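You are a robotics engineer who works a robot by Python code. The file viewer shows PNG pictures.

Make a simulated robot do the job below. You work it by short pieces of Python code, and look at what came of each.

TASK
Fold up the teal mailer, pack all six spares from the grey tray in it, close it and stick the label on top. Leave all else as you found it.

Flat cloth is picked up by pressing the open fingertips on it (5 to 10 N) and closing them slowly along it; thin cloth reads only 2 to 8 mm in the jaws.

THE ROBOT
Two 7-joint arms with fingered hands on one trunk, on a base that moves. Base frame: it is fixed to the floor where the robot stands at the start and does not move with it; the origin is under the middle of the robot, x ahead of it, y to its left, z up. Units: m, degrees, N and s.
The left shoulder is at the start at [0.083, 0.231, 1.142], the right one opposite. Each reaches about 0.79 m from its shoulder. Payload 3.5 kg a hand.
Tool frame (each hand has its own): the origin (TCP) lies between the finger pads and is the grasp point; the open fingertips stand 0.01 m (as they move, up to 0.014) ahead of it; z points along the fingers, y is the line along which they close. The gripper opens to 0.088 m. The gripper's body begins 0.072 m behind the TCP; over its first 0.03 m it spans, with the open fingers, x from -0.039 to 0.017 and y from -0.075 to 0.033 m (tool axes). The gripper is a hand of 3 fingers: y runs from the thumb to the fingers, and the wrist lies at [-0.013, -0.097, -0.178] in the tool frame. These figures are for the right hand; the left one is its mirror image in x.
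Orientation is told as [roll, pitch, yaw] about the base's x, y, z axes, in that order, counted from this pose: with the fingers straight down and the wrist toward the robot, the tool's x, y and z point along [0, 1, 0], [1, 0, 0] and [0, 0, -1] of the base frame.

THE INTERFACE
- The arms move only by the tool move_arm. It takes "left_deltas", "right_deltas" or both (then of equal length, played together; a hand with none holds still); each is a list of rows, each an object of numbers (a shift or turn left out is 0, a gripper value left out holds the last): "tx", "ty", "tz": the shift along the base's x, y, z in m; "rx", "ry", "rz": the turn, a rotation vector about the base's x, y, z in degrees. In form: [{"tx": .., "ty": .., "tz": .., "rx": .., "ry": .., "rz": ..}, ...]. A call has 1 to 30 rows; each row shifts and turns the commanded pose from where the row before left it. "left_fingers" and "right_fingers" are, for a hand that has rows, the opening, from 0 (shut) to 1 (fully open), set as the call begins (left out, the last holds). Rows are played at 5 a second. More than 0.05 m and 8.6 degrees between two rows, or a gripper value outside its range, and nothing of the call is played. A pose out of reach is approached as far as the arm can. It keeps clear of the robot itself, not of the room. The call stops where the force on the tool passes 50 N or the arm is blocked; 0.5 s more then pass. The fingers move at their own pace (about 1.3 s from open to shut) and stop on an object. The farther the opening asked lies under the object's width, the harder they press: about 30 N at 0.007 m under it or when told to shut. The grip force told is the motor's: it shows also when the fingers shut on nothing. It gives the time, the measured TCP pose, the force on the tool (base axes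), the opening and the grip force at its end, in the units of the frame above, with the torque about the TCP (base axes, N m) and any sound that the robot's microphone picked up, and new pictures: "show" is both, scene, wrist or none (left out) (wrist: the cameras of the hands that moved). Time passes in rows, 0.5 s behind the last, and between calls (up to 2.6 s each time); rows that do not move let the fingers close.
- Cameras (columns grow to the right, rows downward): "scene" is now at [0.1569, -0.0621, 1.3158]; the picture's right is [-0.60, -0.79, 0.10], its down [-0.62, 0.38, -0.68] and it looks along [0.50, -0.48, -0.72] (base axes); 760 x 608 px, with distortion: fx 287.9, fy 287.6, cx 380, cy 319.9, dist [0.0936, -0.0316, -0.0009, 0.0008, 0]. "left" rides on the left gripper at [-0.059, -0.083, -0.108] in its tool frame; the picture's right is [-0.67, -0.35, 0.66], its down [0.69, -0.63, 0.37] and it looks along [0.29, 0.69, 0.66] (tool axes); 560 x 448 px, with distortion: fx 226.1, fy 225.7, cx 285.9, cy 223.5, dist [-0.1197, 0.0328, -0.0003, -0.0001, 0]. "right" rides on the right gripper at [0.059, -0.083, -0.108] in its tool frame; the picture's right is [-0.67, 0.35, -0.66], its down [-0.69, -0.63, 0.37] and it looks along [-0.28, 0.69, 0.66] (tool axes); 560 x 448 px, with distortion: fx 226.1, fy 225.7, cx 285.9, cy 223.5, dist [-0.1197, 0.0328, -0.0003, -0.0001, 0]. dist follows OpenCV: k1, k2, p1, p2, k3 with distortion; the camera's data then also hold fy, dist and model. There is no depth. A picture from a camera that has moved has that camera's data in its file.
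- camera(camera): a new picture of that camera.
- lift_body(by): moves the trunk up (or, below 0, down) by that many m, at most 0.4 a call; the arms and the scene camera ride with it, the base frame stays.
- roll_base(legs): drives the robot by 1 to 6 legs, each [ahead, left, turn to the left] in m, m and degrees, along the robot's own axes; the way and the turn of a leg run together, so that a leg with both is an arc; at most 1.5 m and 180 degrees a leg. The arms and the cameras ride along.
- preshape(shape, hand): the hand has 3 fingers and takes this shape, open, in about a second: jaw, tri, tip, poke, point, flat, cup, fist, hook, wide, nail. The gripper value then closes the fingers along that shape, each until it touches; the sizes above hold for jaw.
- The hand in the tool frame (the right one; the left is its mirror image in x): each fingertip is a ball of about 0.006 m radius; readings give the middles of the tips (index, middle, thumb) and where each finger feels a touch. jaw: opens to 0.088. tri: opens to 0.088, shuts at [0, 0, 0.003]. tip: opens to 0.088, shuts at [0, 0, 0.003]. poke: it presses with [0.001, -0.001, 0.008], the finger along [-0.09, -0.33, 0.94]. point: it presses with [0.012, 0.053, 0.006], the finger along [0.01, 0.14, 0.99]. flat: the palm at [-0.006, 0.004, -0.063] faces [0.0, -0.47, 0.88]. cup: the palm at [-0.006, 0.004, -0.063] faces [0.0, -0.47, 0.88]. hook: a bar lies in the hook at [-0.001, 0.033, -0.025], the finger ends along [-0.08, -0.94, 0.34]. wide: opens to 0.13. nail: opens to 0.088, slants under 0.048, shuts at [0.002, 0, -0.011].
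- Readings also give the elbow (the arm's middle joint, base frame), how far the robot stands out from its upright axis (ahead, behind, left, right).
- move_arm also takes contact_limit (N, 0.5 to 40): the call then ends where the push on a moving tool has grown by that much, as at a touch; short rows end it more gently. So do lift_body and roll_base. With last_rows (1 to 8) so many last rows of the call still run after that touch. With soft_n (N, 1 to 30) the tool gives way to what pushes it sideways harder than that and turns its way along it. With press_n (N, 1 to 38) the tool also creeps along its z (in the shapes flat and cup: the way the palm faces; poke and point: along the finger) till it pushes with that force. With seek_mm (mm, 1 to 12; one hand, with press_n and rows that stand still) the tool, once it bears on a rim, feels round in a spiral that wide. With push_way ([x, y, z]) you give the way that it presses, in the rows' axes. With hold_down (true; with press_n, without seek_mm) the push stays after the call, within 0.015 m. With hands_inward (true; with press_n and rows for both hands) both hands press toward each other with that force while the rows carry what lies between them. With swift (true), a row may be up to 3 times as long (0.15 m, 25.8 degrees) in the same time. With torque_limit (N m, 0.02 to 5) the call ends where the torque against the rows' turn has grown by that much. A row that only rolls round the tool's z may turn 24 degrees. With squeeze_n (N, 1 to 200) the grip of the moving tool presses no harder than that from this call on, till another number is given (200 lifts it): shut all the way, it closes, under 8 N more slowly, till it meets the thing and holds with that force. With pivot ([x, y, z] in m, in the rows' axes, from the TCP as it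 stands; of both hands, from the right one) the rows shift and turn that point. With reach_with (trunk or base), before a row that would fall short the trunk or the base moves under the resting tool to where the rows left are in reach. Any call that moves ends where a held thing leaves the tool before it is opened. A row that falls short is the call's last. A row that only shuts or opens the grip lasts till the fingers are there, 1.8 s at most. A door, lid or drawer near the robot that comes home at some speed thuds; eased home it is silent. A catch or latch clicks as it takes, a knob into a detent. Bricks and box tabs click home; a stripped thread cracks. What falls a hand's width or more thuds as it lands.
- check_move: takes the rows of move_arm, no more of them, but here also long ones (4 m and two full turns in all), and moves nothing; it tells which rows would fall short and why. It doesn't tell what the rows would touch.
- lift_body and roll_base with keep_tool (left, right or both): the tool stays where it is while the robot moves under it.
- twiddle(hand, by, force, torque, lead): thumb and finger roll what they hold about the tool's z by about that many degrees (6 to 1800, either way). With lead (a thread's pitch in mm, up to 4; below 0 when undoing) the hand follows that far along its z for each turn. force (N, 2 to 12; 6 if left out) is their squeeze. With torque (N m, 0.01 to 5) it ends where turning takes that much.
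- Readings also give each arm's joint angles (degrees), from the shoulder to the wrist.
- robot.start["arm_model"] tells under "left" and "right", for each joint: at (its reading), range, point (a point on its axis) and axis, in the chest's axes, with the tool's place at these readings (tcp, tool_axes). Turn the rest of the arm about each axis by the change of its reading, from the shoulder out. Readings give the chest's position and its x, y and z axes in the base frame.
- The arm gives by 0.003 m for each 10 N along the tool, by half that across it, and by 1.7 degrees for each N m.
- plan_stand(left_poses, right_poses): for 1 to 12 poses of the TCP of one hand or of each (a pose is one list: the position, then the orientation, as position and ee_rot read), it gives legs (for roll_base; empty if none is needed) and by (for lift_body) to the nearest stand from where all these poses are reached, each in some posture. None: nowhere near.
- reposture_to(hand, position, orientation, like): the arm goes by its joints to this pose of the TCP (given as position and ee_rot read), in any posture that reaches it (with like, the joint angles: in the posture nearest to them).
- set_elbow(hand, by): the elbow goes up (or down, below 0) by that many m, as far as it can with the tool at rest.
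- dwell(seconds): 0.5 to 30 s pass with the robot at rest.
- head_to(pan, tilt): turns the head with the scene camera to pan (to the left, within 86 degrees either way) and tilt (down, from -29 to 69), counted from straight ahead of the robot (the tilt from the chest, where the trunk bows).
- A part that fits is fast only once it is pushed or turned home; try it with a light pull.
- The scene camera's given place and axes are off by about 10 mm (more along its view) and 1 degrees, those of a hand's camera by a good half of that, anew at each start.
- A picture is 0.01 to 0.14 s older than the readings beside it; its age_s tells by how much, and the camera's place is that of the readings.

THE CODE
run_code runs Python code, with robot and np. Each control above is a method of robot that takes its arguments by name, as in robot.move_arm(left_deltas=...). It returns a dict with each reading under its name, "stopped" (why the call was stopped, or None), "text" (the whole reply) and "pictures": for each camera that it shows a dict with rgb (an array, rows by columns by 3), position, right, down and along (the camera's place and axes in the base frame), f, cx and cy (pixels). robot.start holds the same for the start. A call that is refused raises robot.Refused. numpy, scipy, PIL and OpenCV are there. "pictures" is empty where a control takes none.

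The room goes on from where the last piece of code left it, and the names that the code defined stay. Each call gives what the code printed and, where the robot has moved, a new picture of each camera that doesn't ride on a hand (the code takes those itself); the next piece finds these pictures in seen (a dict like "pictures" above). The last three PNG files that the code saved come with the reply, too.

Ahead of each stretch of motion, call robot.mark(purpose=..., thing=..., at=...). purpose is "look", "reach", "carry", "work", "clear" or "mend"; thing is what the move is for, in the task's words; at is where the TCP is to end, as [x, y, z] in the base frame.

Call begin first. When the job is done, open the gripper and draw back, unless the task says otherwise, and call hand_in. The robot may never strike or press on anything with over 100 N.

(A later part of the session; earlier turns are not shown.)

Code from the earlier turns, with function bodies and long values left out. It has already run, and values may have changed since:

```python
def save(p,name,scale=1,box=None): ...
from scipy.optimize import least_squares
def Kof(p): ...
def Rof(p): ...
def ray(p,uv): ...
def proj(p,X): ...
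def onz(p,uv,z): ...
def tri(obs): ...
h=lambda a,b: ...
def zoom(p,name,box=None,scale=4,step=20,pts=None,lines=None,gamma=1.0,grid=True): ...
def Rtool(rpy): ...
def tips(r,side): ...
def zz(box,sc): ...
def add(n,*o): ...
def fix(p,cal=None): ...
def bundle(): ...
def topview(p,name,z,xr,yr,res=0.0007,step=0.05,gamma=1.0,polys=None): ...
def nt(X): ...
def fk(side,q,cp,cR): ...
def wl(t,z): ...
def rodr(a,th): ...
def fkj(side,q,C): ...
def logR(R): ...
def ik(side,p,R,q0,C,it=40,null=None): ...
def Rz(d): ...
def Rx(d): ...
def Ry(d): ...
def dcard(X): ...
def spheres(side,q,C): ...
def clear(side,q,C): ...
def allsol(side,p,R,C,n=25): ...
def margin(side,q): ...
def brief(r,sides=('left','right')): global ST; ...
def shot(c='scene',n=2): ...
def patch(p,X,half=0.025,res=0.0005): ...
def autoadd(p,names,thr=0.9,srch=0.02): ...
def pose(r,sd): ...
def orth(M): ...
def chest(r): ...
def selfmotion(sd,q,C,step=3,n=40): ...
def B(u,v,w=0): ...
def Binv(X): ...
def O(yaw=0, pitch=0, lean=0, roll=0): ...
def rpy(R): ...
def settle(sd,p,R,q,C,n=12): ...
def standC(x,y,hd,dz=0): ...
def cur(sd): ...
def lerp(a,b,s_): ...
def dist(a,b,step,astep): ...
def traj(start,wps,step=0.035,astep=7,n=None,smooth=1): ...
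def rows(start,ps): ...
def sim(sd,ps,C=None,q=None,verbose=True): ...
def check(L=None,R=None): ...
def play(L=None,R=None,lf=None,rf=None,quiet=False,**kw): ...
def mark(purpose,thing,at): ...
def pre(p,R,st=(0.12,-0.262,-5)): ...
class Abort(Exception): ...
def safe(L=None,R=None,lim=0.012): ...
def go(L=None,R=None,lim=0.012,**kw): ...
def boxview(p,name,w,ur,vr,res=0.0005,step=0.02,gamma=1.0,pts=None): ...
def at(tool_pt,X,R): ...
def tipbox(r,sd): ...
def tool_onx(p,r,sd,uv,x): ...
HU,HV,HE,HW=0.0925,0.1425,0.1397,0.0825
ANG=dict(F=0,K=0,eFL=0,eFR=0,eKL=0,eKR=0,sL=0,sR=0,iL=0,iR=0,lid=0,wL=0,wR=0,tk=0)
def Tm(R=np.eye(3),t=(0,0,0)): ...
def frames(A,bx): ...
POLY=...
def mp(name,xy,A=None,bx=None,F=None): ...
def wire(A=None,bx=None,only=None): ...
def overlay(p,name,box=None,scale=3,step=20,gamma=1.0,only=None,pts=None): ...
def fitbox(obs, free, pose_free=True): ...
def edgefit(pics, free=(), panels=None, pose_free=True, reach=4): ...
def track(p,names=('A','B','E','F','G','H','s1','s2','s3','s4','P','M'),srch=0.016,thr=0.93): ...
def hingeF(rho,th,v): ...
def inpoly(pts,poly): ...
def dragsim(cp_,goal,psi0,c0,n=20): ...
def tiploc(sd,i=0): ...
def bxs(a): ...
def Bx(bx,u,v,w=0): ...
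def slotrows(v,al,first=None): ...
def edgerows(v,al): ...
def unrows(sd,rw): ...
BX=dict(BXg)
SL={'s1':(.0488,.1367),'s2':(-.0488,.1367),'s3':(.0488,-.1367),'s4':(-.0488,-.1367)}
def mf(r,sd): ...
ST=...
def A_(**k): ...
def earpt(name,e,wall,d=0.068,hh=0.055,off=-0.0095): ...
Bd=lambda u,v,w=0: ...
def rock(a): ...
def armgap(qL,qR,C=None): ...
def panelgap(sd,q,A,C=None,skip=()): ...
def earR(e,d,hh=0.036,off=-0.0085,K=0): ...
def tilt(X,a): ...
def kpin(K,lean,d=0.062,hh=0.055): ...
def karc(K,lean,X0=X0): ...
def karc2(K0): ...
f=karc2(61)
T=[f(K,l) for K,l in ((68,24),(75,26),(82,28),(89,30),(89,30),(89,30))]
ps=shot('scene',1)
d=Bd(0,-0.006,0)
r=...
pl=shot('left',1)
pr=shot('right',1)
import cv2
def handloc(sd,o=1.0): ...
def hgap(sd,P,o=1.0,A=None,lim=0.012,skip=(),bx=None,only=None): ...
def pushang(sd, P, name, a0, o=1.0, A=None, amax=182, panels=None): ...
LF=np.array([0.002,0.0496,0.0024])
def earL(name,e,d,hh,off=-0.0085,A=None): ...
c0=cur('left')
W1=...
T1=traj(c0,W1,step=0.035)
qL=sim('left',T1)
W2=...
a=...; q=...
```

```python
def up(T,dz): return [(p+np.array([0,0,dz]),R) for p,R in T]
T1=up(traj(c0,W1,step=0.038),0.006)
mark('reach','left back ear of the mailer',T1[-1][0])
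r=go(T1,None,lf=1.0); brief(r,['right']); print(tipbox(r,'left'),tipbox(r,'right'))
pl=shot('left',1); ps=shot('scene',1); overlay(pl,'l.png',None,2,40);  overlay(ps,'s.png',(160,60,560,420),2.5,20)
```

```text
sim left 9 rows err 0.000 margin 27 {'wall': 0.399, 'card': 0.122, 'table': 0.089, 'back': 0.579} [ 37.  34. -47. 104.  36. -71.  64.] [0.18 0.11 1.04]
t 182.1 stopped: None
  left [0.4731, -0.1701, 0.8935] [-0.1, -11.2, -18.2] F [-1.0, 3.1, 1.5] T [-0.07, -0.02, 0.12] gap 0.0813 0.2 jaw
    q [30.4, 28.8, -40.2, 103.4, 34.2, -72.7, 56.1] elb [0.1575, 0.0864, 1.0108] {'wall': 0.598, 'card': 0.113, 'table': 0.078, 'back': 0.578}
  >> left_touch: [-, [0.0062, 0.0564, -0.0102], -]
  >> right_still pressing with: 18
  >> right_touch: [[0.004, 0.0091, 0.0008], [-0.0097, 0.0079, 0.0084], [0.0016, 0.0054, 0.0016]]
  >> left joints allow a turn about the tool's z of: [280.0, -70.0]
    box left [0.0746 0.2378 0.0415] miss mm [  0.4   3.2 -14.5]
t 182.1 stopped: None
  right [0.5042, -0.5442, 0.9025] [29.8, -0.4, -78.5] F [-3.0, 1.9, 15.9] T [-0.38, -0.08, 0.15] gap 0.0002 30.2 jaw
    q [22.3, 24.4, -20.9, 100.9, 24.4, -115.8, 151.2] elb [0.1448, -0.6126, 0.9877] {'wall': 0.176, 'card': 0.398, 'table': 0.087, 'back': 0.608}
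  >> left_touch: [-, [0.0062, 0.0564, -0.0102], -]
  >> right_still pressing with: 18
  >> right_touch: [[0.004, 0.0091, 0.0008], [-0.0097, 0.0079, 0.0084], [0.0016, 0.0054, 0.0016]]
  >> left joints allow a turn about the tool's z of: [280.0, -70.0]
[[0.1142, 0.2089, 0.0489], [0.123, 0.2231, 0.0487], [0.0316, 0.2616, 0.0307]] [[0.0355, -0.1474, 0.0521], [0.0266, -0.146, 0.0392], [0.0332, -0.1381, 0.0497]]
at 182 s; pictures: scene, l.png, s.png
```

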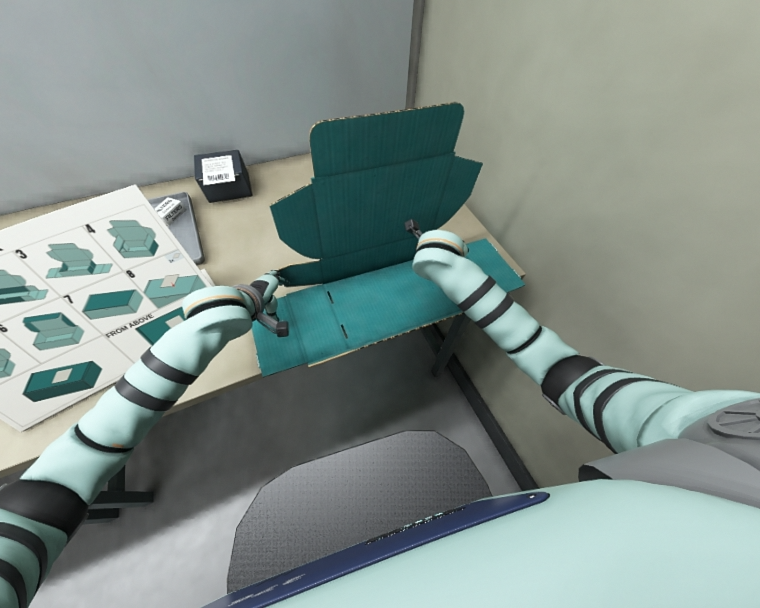

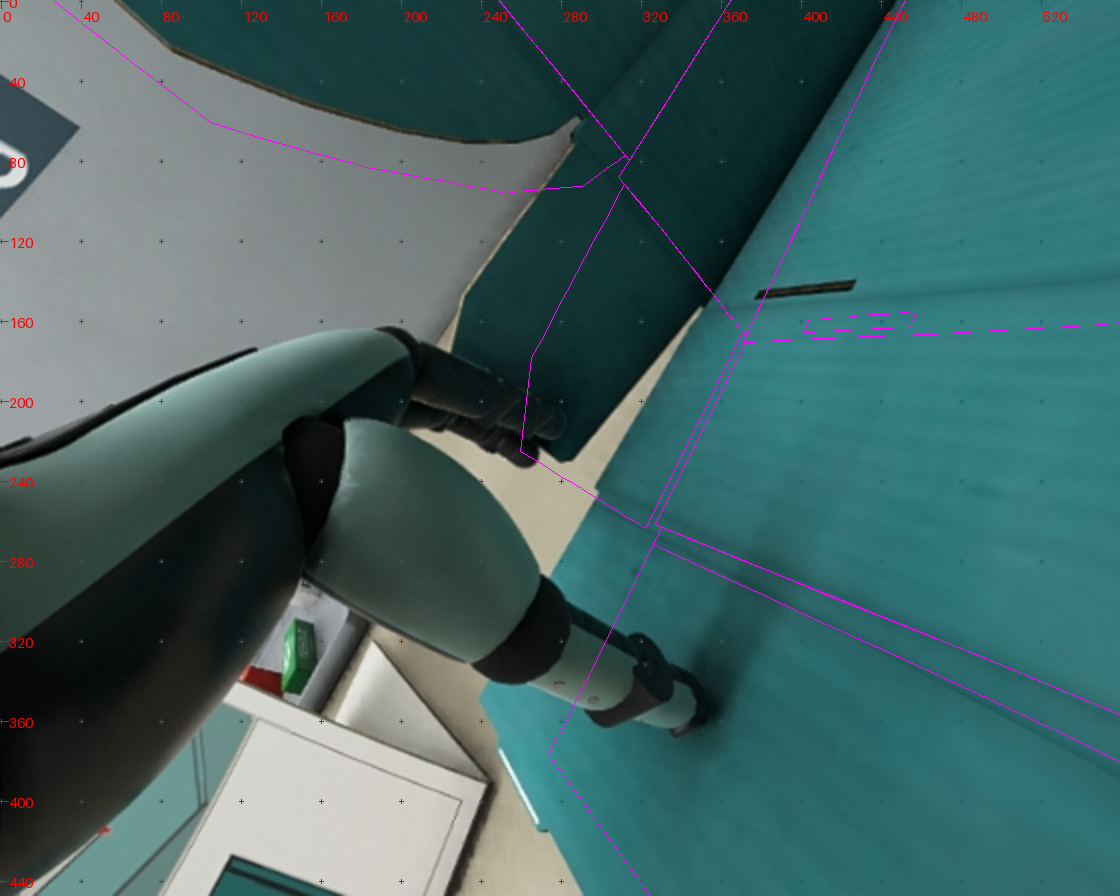

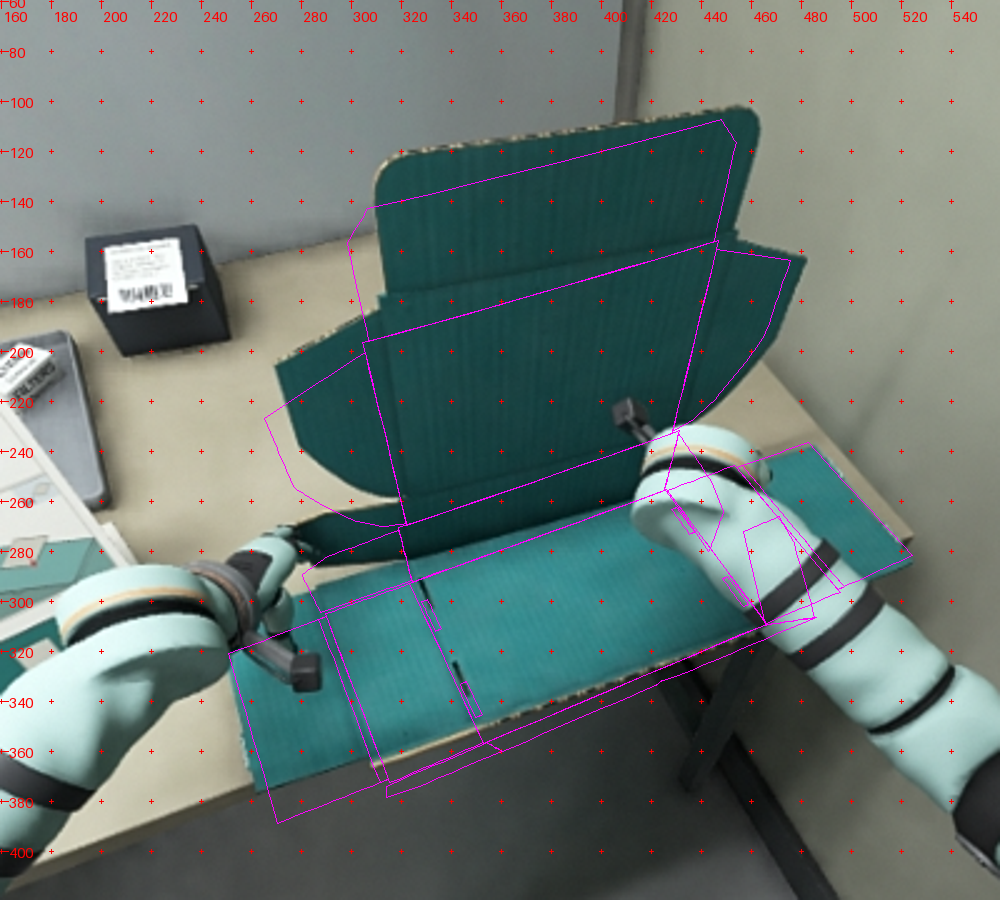

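```python
_frames0=frames if '_frames0' not in globals() else _frames0
def frames(A,bx):
    F=_frames0(A,bx); ro=bx.get('roll',0.0)
    if ro:
        Rb=Rz(bx['psi']); pvt=bx['c']+Rb@np.array([0,-HV,-0.002]); Q=rodr(Rb[:,0],np.radians(ro)); T=np.eye(4); T[:3,:3]=Q; T[:3,3]=pvt-Q@pvt
        F={k:(T@v if k not in('sR','tR','iR') else v) for k,v in F.items()}
    return F
def fitbox(obs,free,pose_free=True,roll=False):
    x0=[ANG[k] for k in free]+([BX.get('roll',0.0)] if roll else [])+([BX['c'][0]*100,BX['c'][1]*100,BX['psi']] if pose_free else [])
    def un(x):
        A=dict(ANG); A.update(zip(free,x)); bx=dict(BX)
        if roll: bx['roll']=x[len(free)]
        if pose_free: bx.update(c=np.array([x[-3]/100,x[-2]/100,BX['c'][2]]),psi=x[-1])
        return A,bx
    PF=[fix(o[0]) for o in obs]
    def f(x):
        A,bx=un(x); F=frames(A,bx)
        return np.nan_to_num(np.concatenate([proj(pf,mp(o[1],o[2],F=F))[0]-o[3] for pf,o in zip(PF,obs)]),nan=100)
    o=least_squares(f,x0,loss='soft_l1'); A,bx=un(o.x); ANG.update({k:round(float(v),1) for k,v in A.items()}); BX.update(bx)
    print({k:ANG[k] for k in free},{k:np.round(v,4) for k,v in BX.items()},'nt',nt(BX['c']),'res',np.linalg.norm(f(o.x).reshape(-1,2),axis=1).round(1))
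def zp(x,y,box,s): return (box[0]+x/s-0.5,box[1]+y/s-0.5)
S_=lambda x,y: zp(x,y,(160,60),2.5); L_=lambda x,y: zp(x,y,(0,0),2)
obs=[(ps,'wL',(0.074,-0.146),S_(276,366)),(ps,'wR',(0.074,0.146),S_(806,259)),(ps,'lid',(0.181,0.132),S_(379,296)),(ps,'base',SL['s1'],S_(425,593)),(ps,'base',SL['s2'],S_(461,676)),
(ps,'iL',(0.082,0.0853),S_(257,792)),(ps,'iR',(0.082,0.0853),S_(808,446)),(ps,'iR',(0.082,-0.0853),S_(912,563)),
(pl,'base',SL['s1'],L_(805,289)),(pl,'eKL',(0.064,-0.076),L_(463,297)),(pl,'sL',(0.0825,-0.0915),L_(596,491)),(pl,'iL',(0.082,-0.0853),L_(481,697)),(pl,'K',(0.0825,0.1397),L_(573,130))]
fitbox(obs,['K','eKL'],roll=True)
overlay(pl,'l.png',None,2,40);  overlay(ps,'s.png',(160,60,560,420),2.5,20)
pr=shot('right',1); overlay(pr,'r.png',(120,140,460,448),3,20,gamma=0.7)
print(tipbox(ST,'left'),tipbox(ST,'right'))
```

```text
{'K': 91.4, 'eKL': -8.9} {'c': array([ 0.4529, -0.4165,  0.852 ]), 'psi': np.float64(9.0278), 'roll': np.float64(3.4285)} nt [ 0.378 -0.486  0.852] res [1.1 0.1 0.4 1.  1.7 0.2 2.5 1.1 0.2 0.2 5.6 4.9 1.6]
[[0.0993, 0.2129, 0.0489], [0.1075, 0.2274, 0.0487], [0.0147, 0.2622, 0.0307]] [[0.0348, -0.1463, 0.0521], [0.0259, -0.1453, 0.0392], [0.0321, -0.1371, 0.0497]]
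at 184 s; pictures: l.png, s.png, r.png
```

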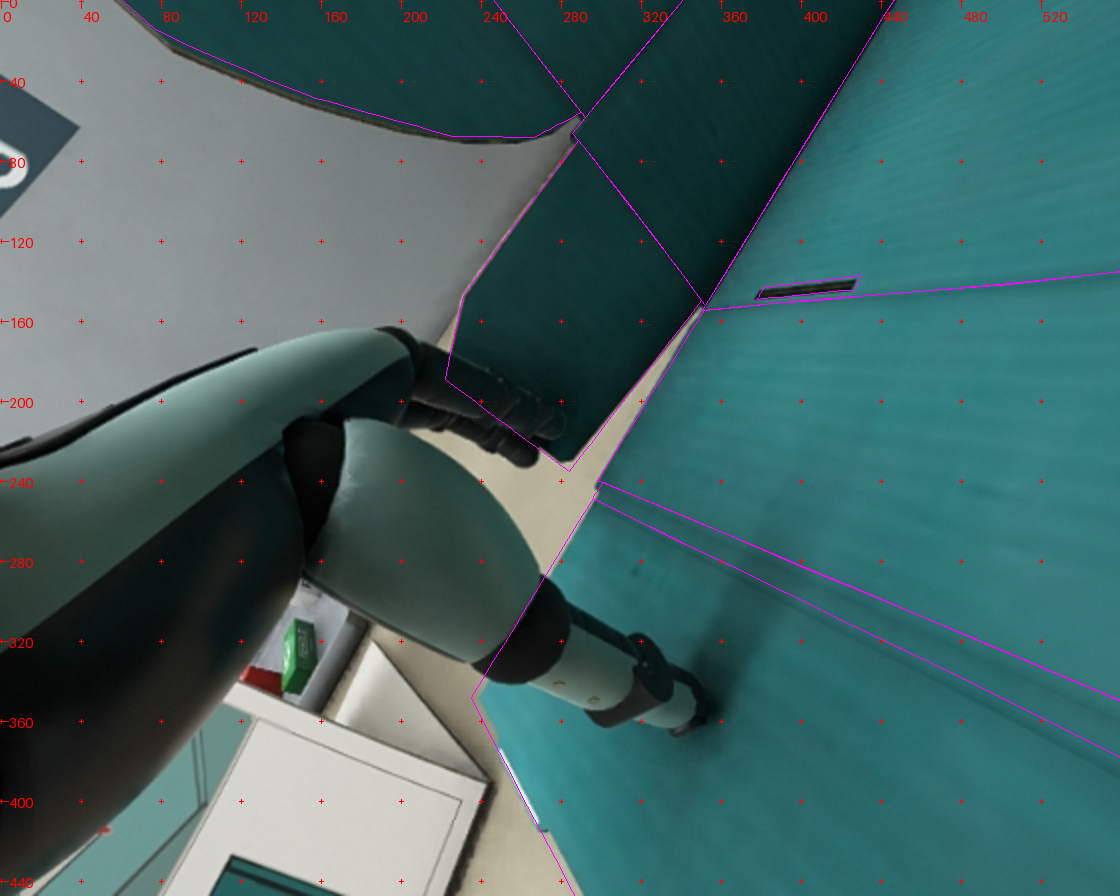

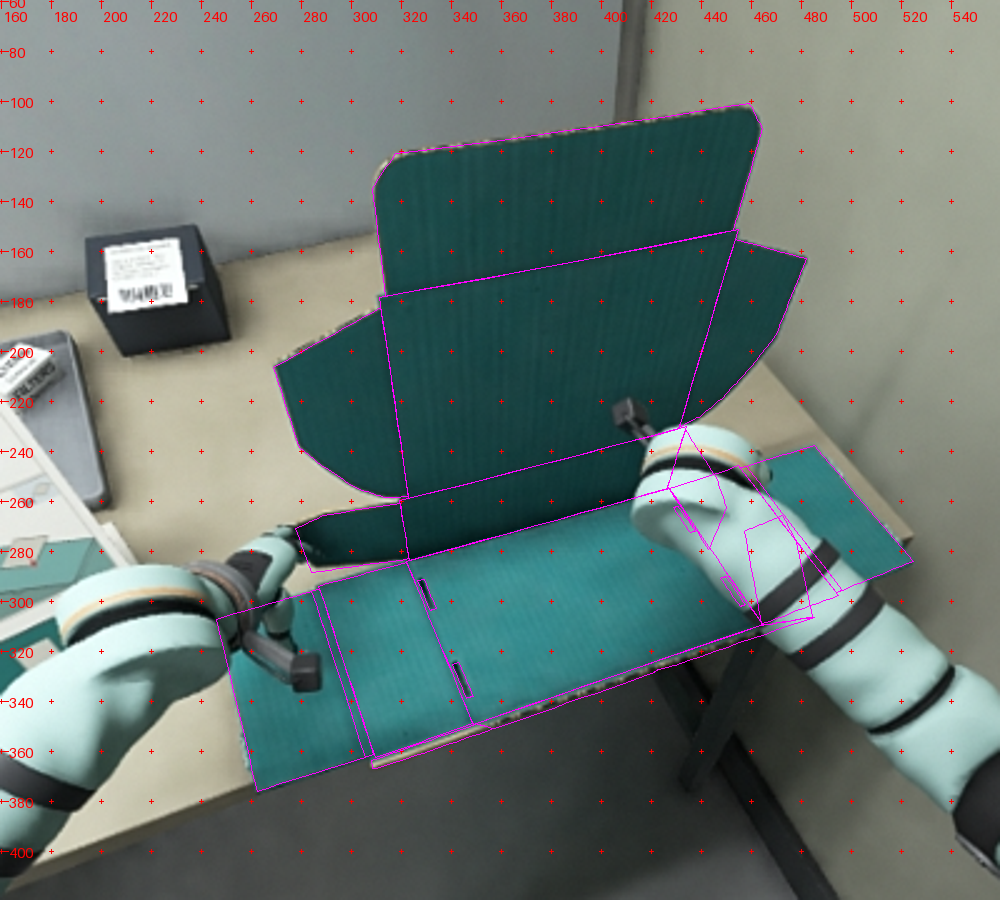

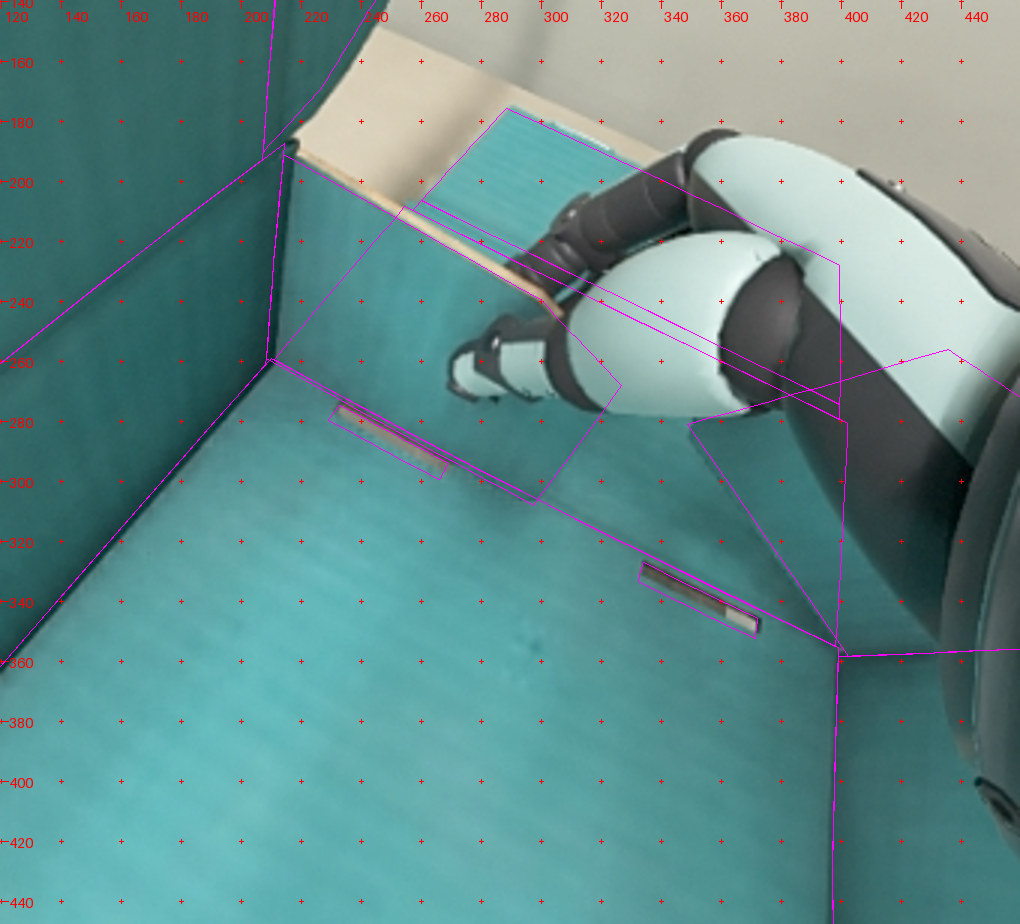

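```python
Rn=O(-30,12)
W=[at(LF,B(0.104,0.245,0.055),Rn),at(LF,B(0.128,0.246,0.058),Rn),at(LF,B(0.130,0.222,0.060),Rn)]
for P in W: print(hgap('left',P,lim=0.02,A=A_(eKL=-3)),hgap('left',P,lim=0.02,A=A_(eKL=-3),bx=dict(BX,roll=0)))
mark('mend','left back ear of the mailer (get behind it)',W[-1][0])
r=go(W,None); brief(r,['right']); print(tipbox(r,'left'),tipbox(r,'right'))
pl=shot('left',1); ps=shot('scene',1); overlay(pl,'l.png',None,2,40);  overlay(ps,'s.png',(160,60,560,420),2.5,20)
```

```text
{'eKL': (6.5, 'index0'), 'iL': (2.7, 'thumb0')} {'eKL': (3.8, 'index5')}
{'eKL': (16.5, 'index30'), 'iL': (5.6, 'thumb0')} {'eKL': (18.3, 'index15')}
{'eKL': (6.5, 'index35'), 'iL': (9.1, 'thumb0')} {'eKL': (14.8, 'index25')}
sim left 3 rows err 0.000 margin 39 {'wall': 0.607, 'card': 0.082, 'table': 0.082, 'back': 0.55} [ 37.  33. -43.  98.  39. -66.  53.] [0.18 0.1  1.04]
t 186.5 stopped: None
  left [0.5023, -0.1623, 0.9024] [-0.3, -11.9, -20.8] F [0.2, 0.8, 0.3] T [0.0, 0.03, -0.02] gap 0.0803 0.2 jaw
    q [34.5, 30.6, -39.7, 98.5, 39.0, -67.2, 50.1] elb [0.1765, 0.0916, 1.0263] {'wall': 0.606, 'card': 0.101, 'table': 0.088, 'back': 0.551}
  >> right_still pressing with: 18
  >> right_touch: [[0.0047, 0.011, 0.0015], [-0.0095, 0.0087, 0.0083], [0.0022, 0.007, 0.0018]]
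  >> left joints allow a turn about the tool's z of: [260.0, -80.0]
    box left [0.0887 0.2433 0.0504] miss mm [ 2.3 -1.1 -1.6]
t 186.5 stopped: None
  right [0.505, -0.5465, 0.901] [29.8, -0.4, -78.5] F [-3.3, 0.7, 17.9] T [-0.35, -0.09, 0.14] gap 0.0002 30.2 jaw
    q [22.2, 24.5, -21.0, 100.9, 24.3, -115.6, 151.3] elb [0.1467, -0.6121, 0.9841] {'wall': 0.174, 'card': 0.4, 'table': 0.087, 'back': 0.609}
  >> right_still pressing with: 18
  >> right_touch: [[0.0047, 0.011, 0.0015], [-0.0095, 0.0087, 0.0083], [0.0022, 0.007, 0.0018]]
  >> left joints allow a turn about the tool's z of: [260.0, -80.0]
[[0.1277, 0.2141, 0.0582], [0.1353, 0.2266, 0.0578], [0.0459, 0.2672, 0.039]] [[0.0358, -0.1508, 0.0501], [0.0263, -0.1477, 0.0377], [0.0332, -0.1407, 0.0486]]
at 187 s; pictures: scene, l.png, s.png
```

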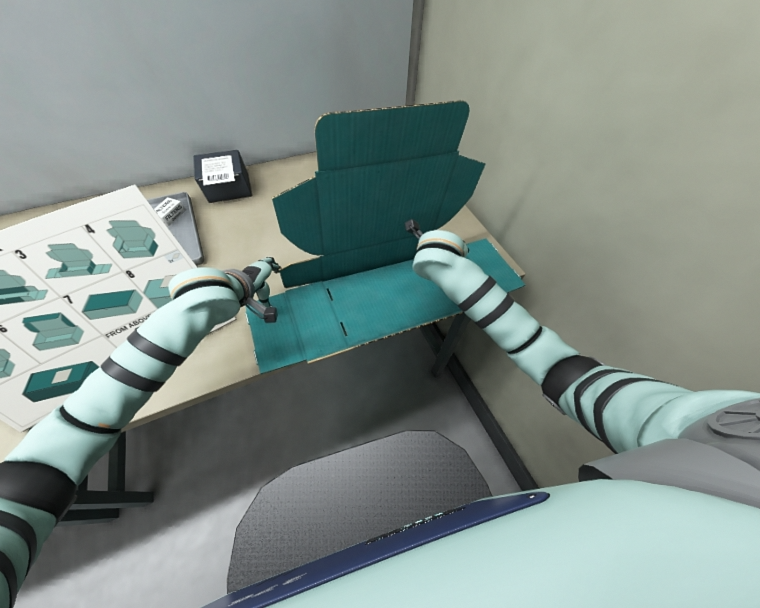

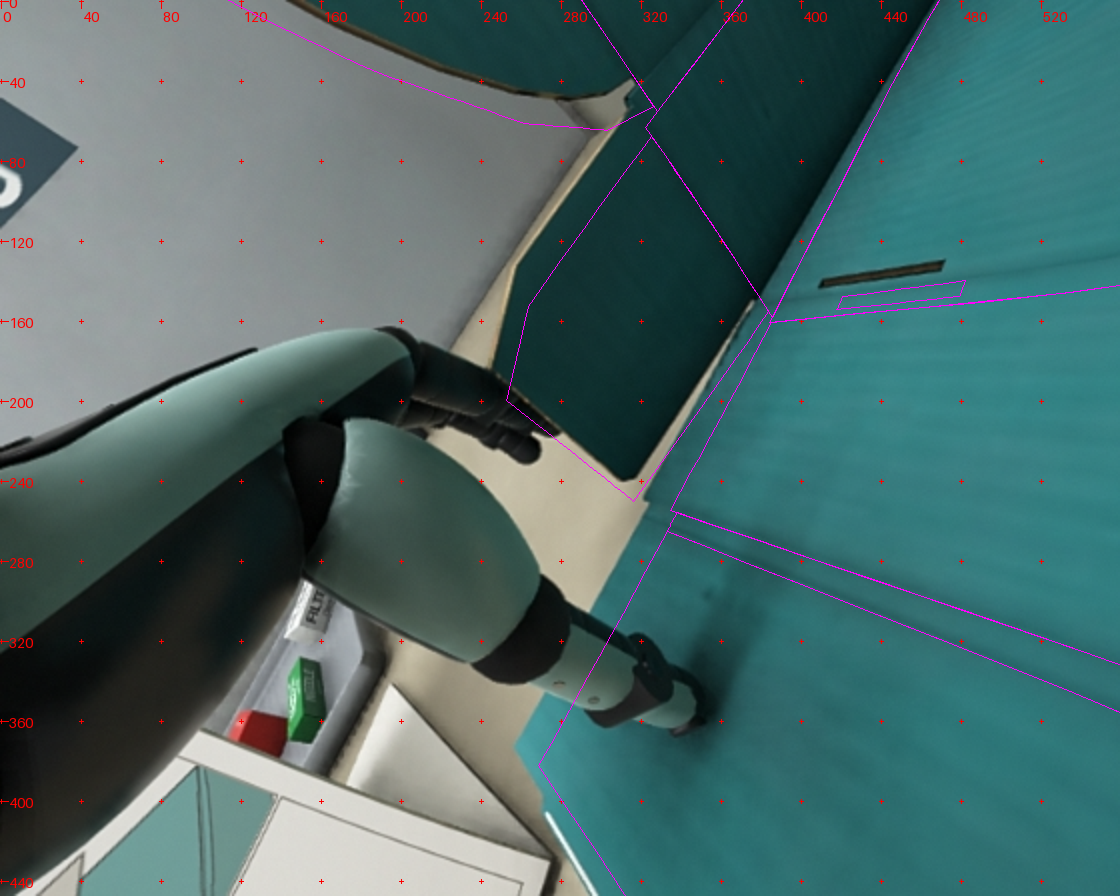

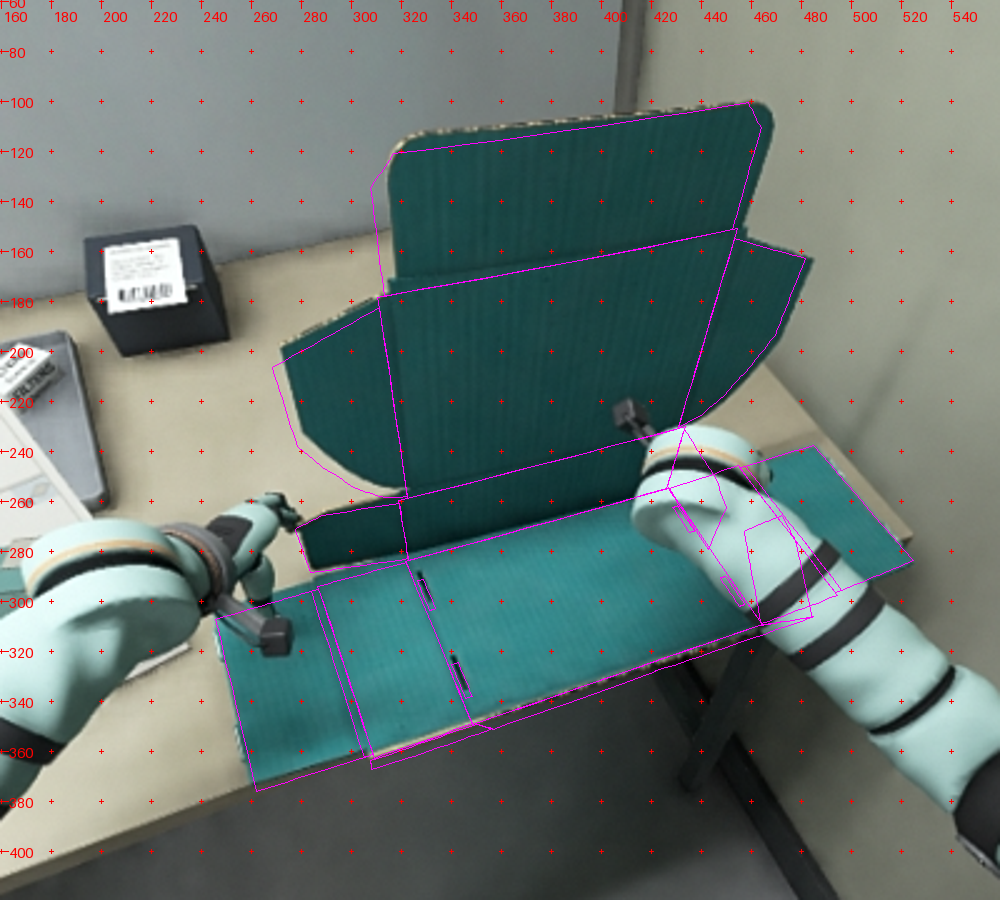

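```python
d=Bd(0,0.005,0)
mark('mend','mailer blank (lay it flat again)',cur('right')[0]+3*d)
rw=[{'tx':float(d[0]),'ty':float(d[1])}]*3+[{'tx':0}]*2
r=robot.move_arm(right_deltas=rw,press_n=16,push_way=[0,0,-1],hold_down=True); brief(r,['right']); print(tipbox(r,'right'),r['right_fingertips'],mf(r,'right'))
BX['roll']=0; ANG['eKL']=0
pl=shot('left',1); ps=shot('scene',1); pr=shot('right',1); overlay(pl,'l.png',(160,0,560,400),2.5,20);  overlay(ps,'s.png',(160,60,560,420),2.5,20); overlay(pr,'r.png',(120,140,460,448),3,20,gamma=0.7)
```

```text
t 188.2 stopped: None
  right [0.503, -0.5346, 0.9007] [29.6, -0.6, -78.7] F [-0.7, -4.3, 15.0] T [-0.43, -0.08, 0.06] gap 0.0002 30.4 jaw
    q [22.5, 22.3, -21.4, 100.8, 22.9, -117.4, 151.9] elb [0.148, -0.5997, 0.9832] {'wall': 0.184, 'card': 0.387, 'table': 0.086, 'back': 0.607}
  >> left_mean force: [0.33, 0.44, -0.07]
  >> right_mean force: [-0.47, -5.21, 15.86]
  >> right_still pressing with: 16
  >> right_touch: [[0.0052, 0.0132, 0.0027], [-0.0104, 0.0102, 0.0095], [0.0019, 0.0076, 0.0007]]
  >> right joints allow a turn about the tool's z of: [50.0, -360.0]
[[0.0364, -0.1402, 0.0492], [0.0262, -0.1373, 0.0354], [0.0336, -0.1295, 0.0492]] [[0.0044, 0.0159, 0.0021], [-0.0112, 0.0125, 0.0091], [0.0024, 0.0051, 0.0008]] [-1.28 -5.07 15.86]
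at 189 s; pictures: scene, l.png, s.png, r.png
```

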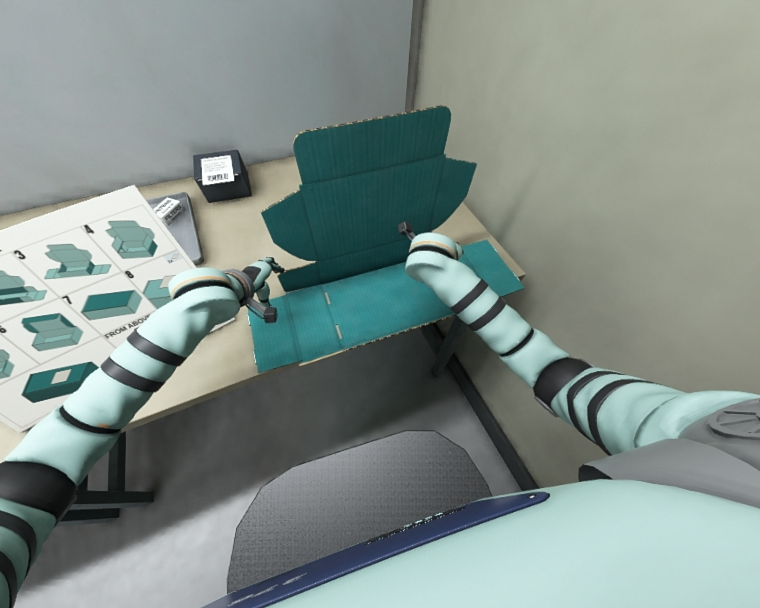

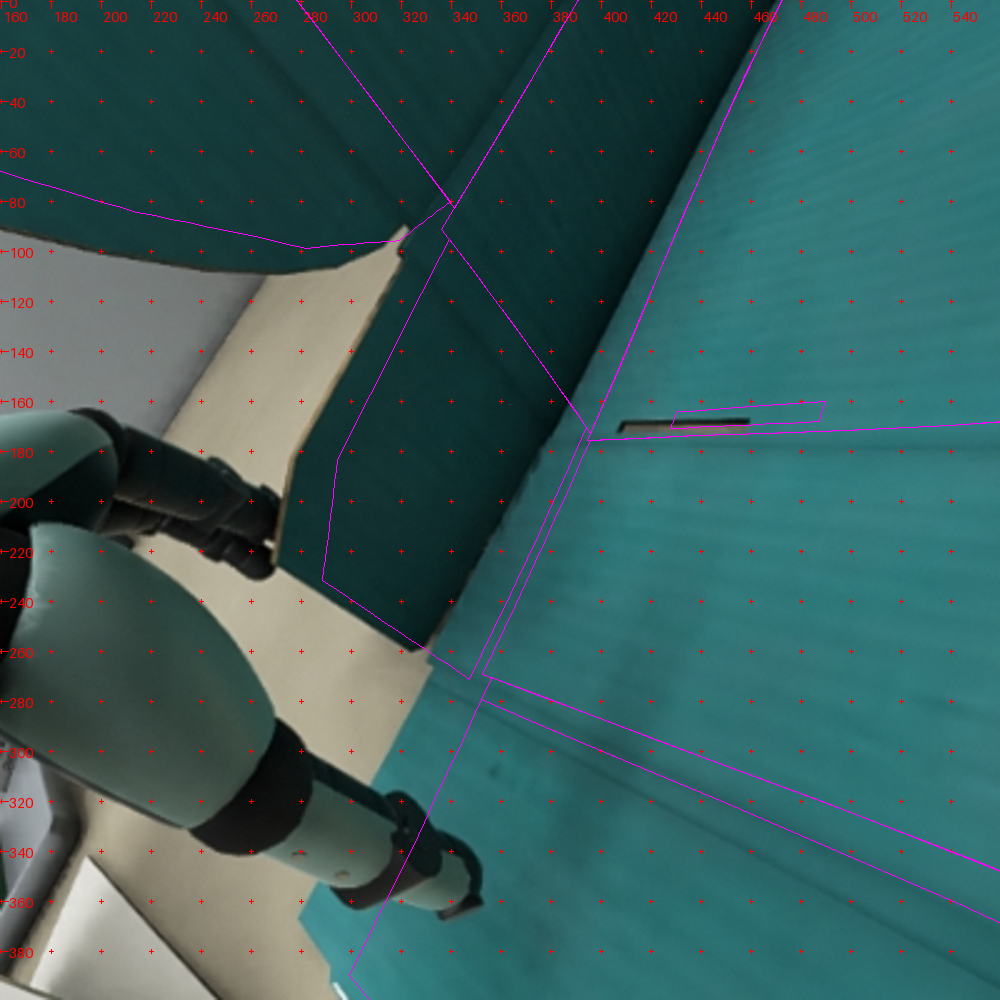

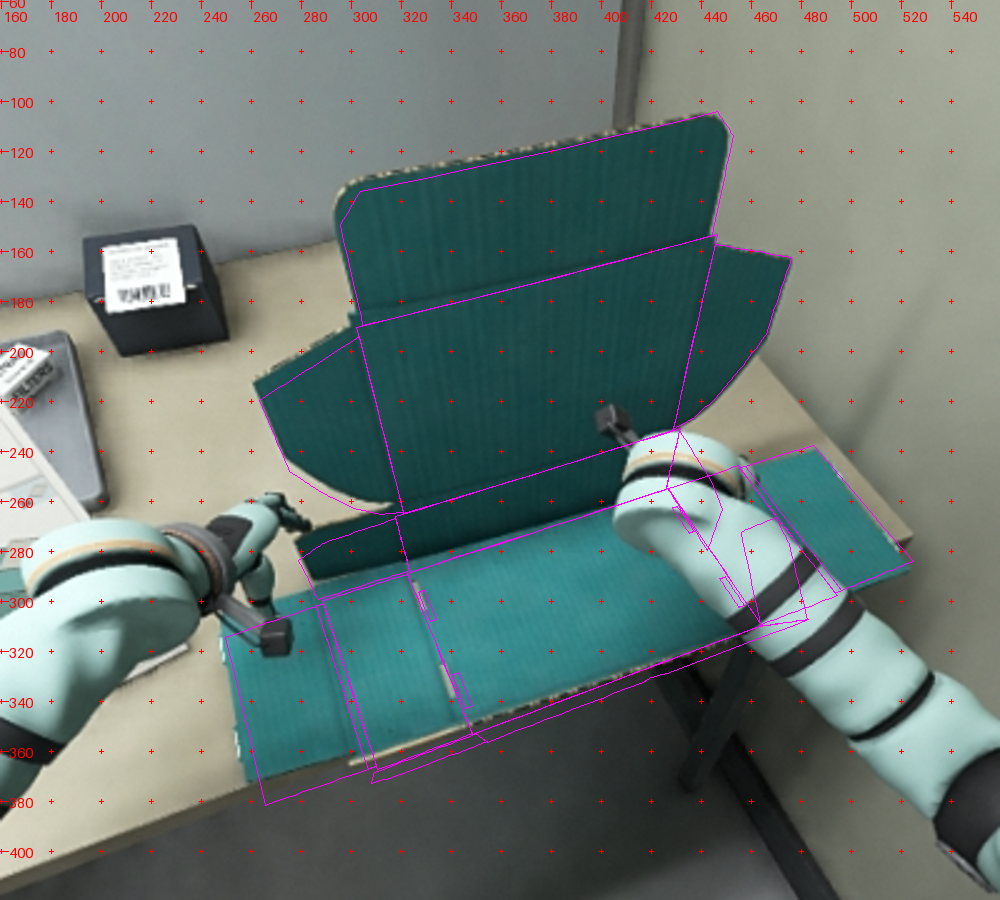

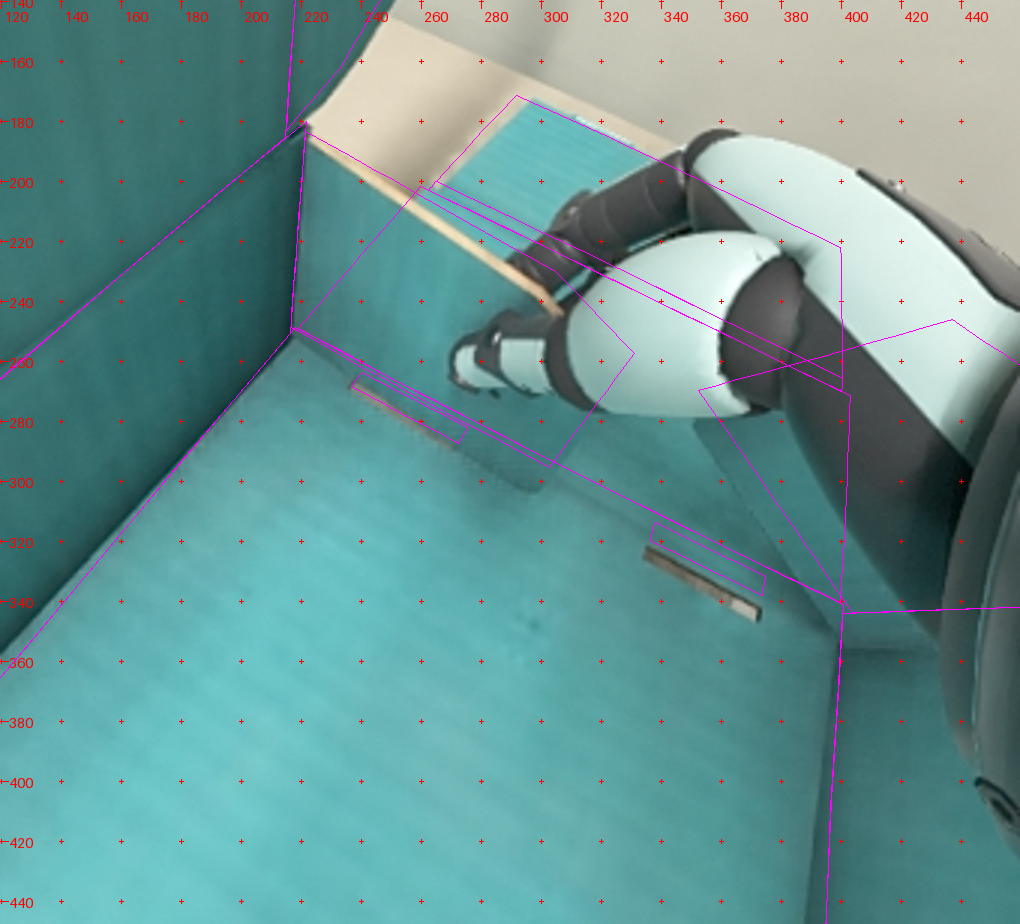

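```python
S_=lambda x,y: zp(x,y,(160,60),2.5); L_=lambda x,y: zp(x,y,(160,0),2.5); R_=lambda x,y: zp(x,y,(120,140),3)
obs=[(ps,'wL',(0.074,-0.146),S_(253,384)),(ps,'wR',(0.074,0.146),S_(791,259)),(ps,'base',SL['s1'],S_(419,598)),(ps,'base',SL['s2'],S_(447,680)),
(ps,'iL',(0.082,0.0853),S_(246,783)),(ps,'iR',(0.082,-0.0853),S_(909,572)),
(pl,'base',SL['s1'],L_(686,427)),(pl,'eKL',(0.064,-0.076),L_(294,460)),(pl,'eKL',(0.0885,-0.064),L_(275,564)),(pl,'sL',(0.0825,-0.0915),L_(427,660)),(pl,'iL',(0.082,-0.0853),L_(298,917)),(pl,'K',(0.0825,0.1397),L_(399,249)),
(pr,'base',SL['s4'],R_(703,583)),(pr,'eKR',(0.064,0.076),R_(532,296))]
fitbox(obs,['K','eKL','eKR'])
print(tipbox(ST,'left'),tipbox(ST,'right'))
print('panel corners nt',[nt(x) for x in mp('iL',np.array([[0.085,-0.0853],[0.085,0.0853]]))])
W2=[at(LF,earL('eKL',e,d,0.057,off),O(y,p)) for e,d,off,y,p in ((3,0.071,-0.016,-30,12),(25,0.069,-0.016,-33,11),(45,0.067,-0.015,-36,9),(65,0.065,-0.014,-40,7),(85,0.064,-0.013,-45,5),(105,0.064,-0.013,-50,5),(125,0.064,-0.013,-55,5),(145,0.065,-0.014,-58,6),(167,0.066,-0.0145,-58,8))]
print(hgap('left',cur('left'),lim=0.03))
```

```text
{'K': 90.9, 'eKL': -1.8, 'eKR': 95.8} {'c': array([ 0.4598, -0.4101,  0.852 ]), 'psi': np.float64(5.9258), 'roll': np.int64(0)} nt [ 0.386 -0.48   0.852] res [1.6 0.4 1.4 0.5 0.6 0.6 1.9 1.1 0.8 3.8 2.  0.8 0.4 0.7]
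[[0.1083, 0.214, 0.058], [0.1152, 0.2268, 0.0576], [0.0238, 0.2626, 0.0389]] [[0.0365, -0.1437, 0.0492], [0.0261, -0.1414, 0.0354], [0.0331, -0.1331, 0.0492]]
panel corners nt [array([ 0.491, -0.169,  0.852]), array([ 0.32 , -0.159,  0.852])]
{'eKL': (-0.2, 'index20')}
at 189 s; pictures: none, as the robot has not moved
```

```python
T=traj(cur('left'),W2[1:5],step=0.022,smooth=0)
mark('work','left back ear of the mailer (fold it in)',W2[-1][0])
r=go(T+[T[-1]],None); brief(r,['right']); print(tipbox(r,'left'),tipbox(r,'right'))
ANG['eKL']=86
pl=shot('left',1); ps=shot('scene',1); pr=shot('right',1); overlay(pl,'l.png',(160,0,560,400),2.5,20);  overlay(ps,'s.png',(160,60,560,420),2.5,20); overlay(pr,'r.png',(120,140,460,448),3,20,gamma=0.7)
```

```text
sim left 6 rows err 0.000 margin 37 {'wall': 0.557, 'card': 0.11, 'table': 0.086, 'back': 0.566} [ 43.  36. -54. 106.  53. -69.  47.] [0.2  0.11 1.06]
t 190.8 stopped: None
  left [0.4337, -0.2194, 0.9074] [0.3, -5.1, -39.3] F [0.8, 2.2, 0.2] T [0.0, -0.02, 0.06] gap 0.0793 0.0 jaw
    q [38.5, 32.0, -47.7, 105.8, 53.2, -73.1, 43.1] elb [0.1931, 0.0936, 1.0371] {'wall': 0.557, 'card': 0.163, 'table': 0.097, 'back': 0.618}
  >> left_touch: [[-0.0082, 0.055, -0.0003], -, -]
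  >> right_still pressing with: 16
  >> right_touch: [[0.0041, 0.0126, 0.0025], [-0.0097, 0.0098, 0.009], [0.0018, 0.0082, 0.0006]]
  >> left joints allow a turn about the tool's z of: [260.0, -80.0]
    box left [-0.0062  0.1924  0.0554] miss mm [1.2 0.6 1.3]
t 190.8 stopped: None
  right [0.5032, -0.5326, 0.9003] [29.8, -0.5, -78.5] F [-1.1, -2.9, 15.8] T [-0.43, -0.06, 0.05] gap 0.0002 30.1 jaw
    q [22.5, 22.3, -21.5, 100.7, 22.9, -117.2, 151.9] elb [0.148, -0.5997, 0.9832] {'wall': 0.185, 'card': 0.387, 'table': 0.086, 'back': 0.607}
  >> left_touch: [[-0.0082, 0.055, -0.0003], -, -]
  >> right_still pressing with: 16
  >> right_touch: [[0.0041, 0.0126, 0.0025], [-0.0097, 0.0098, 0.009], [0.0018, 0.0082, 0.0006]]
  >> left joints allow a turn about the tool's z of: [260.0, -80.0]
[[0.0252, 0.1554, 0.0577], [0.0346, 0.1635, 0.057], [-0.0418, 0.2275, 0.0498]] [[0.0369, -0.1417, 0.0488], [0.0258, -0.1399, 0.036], [0.0338, -0.1306, 0.0485]]
at 191 s; pictures: scene, l.png, s.png, r.png
```

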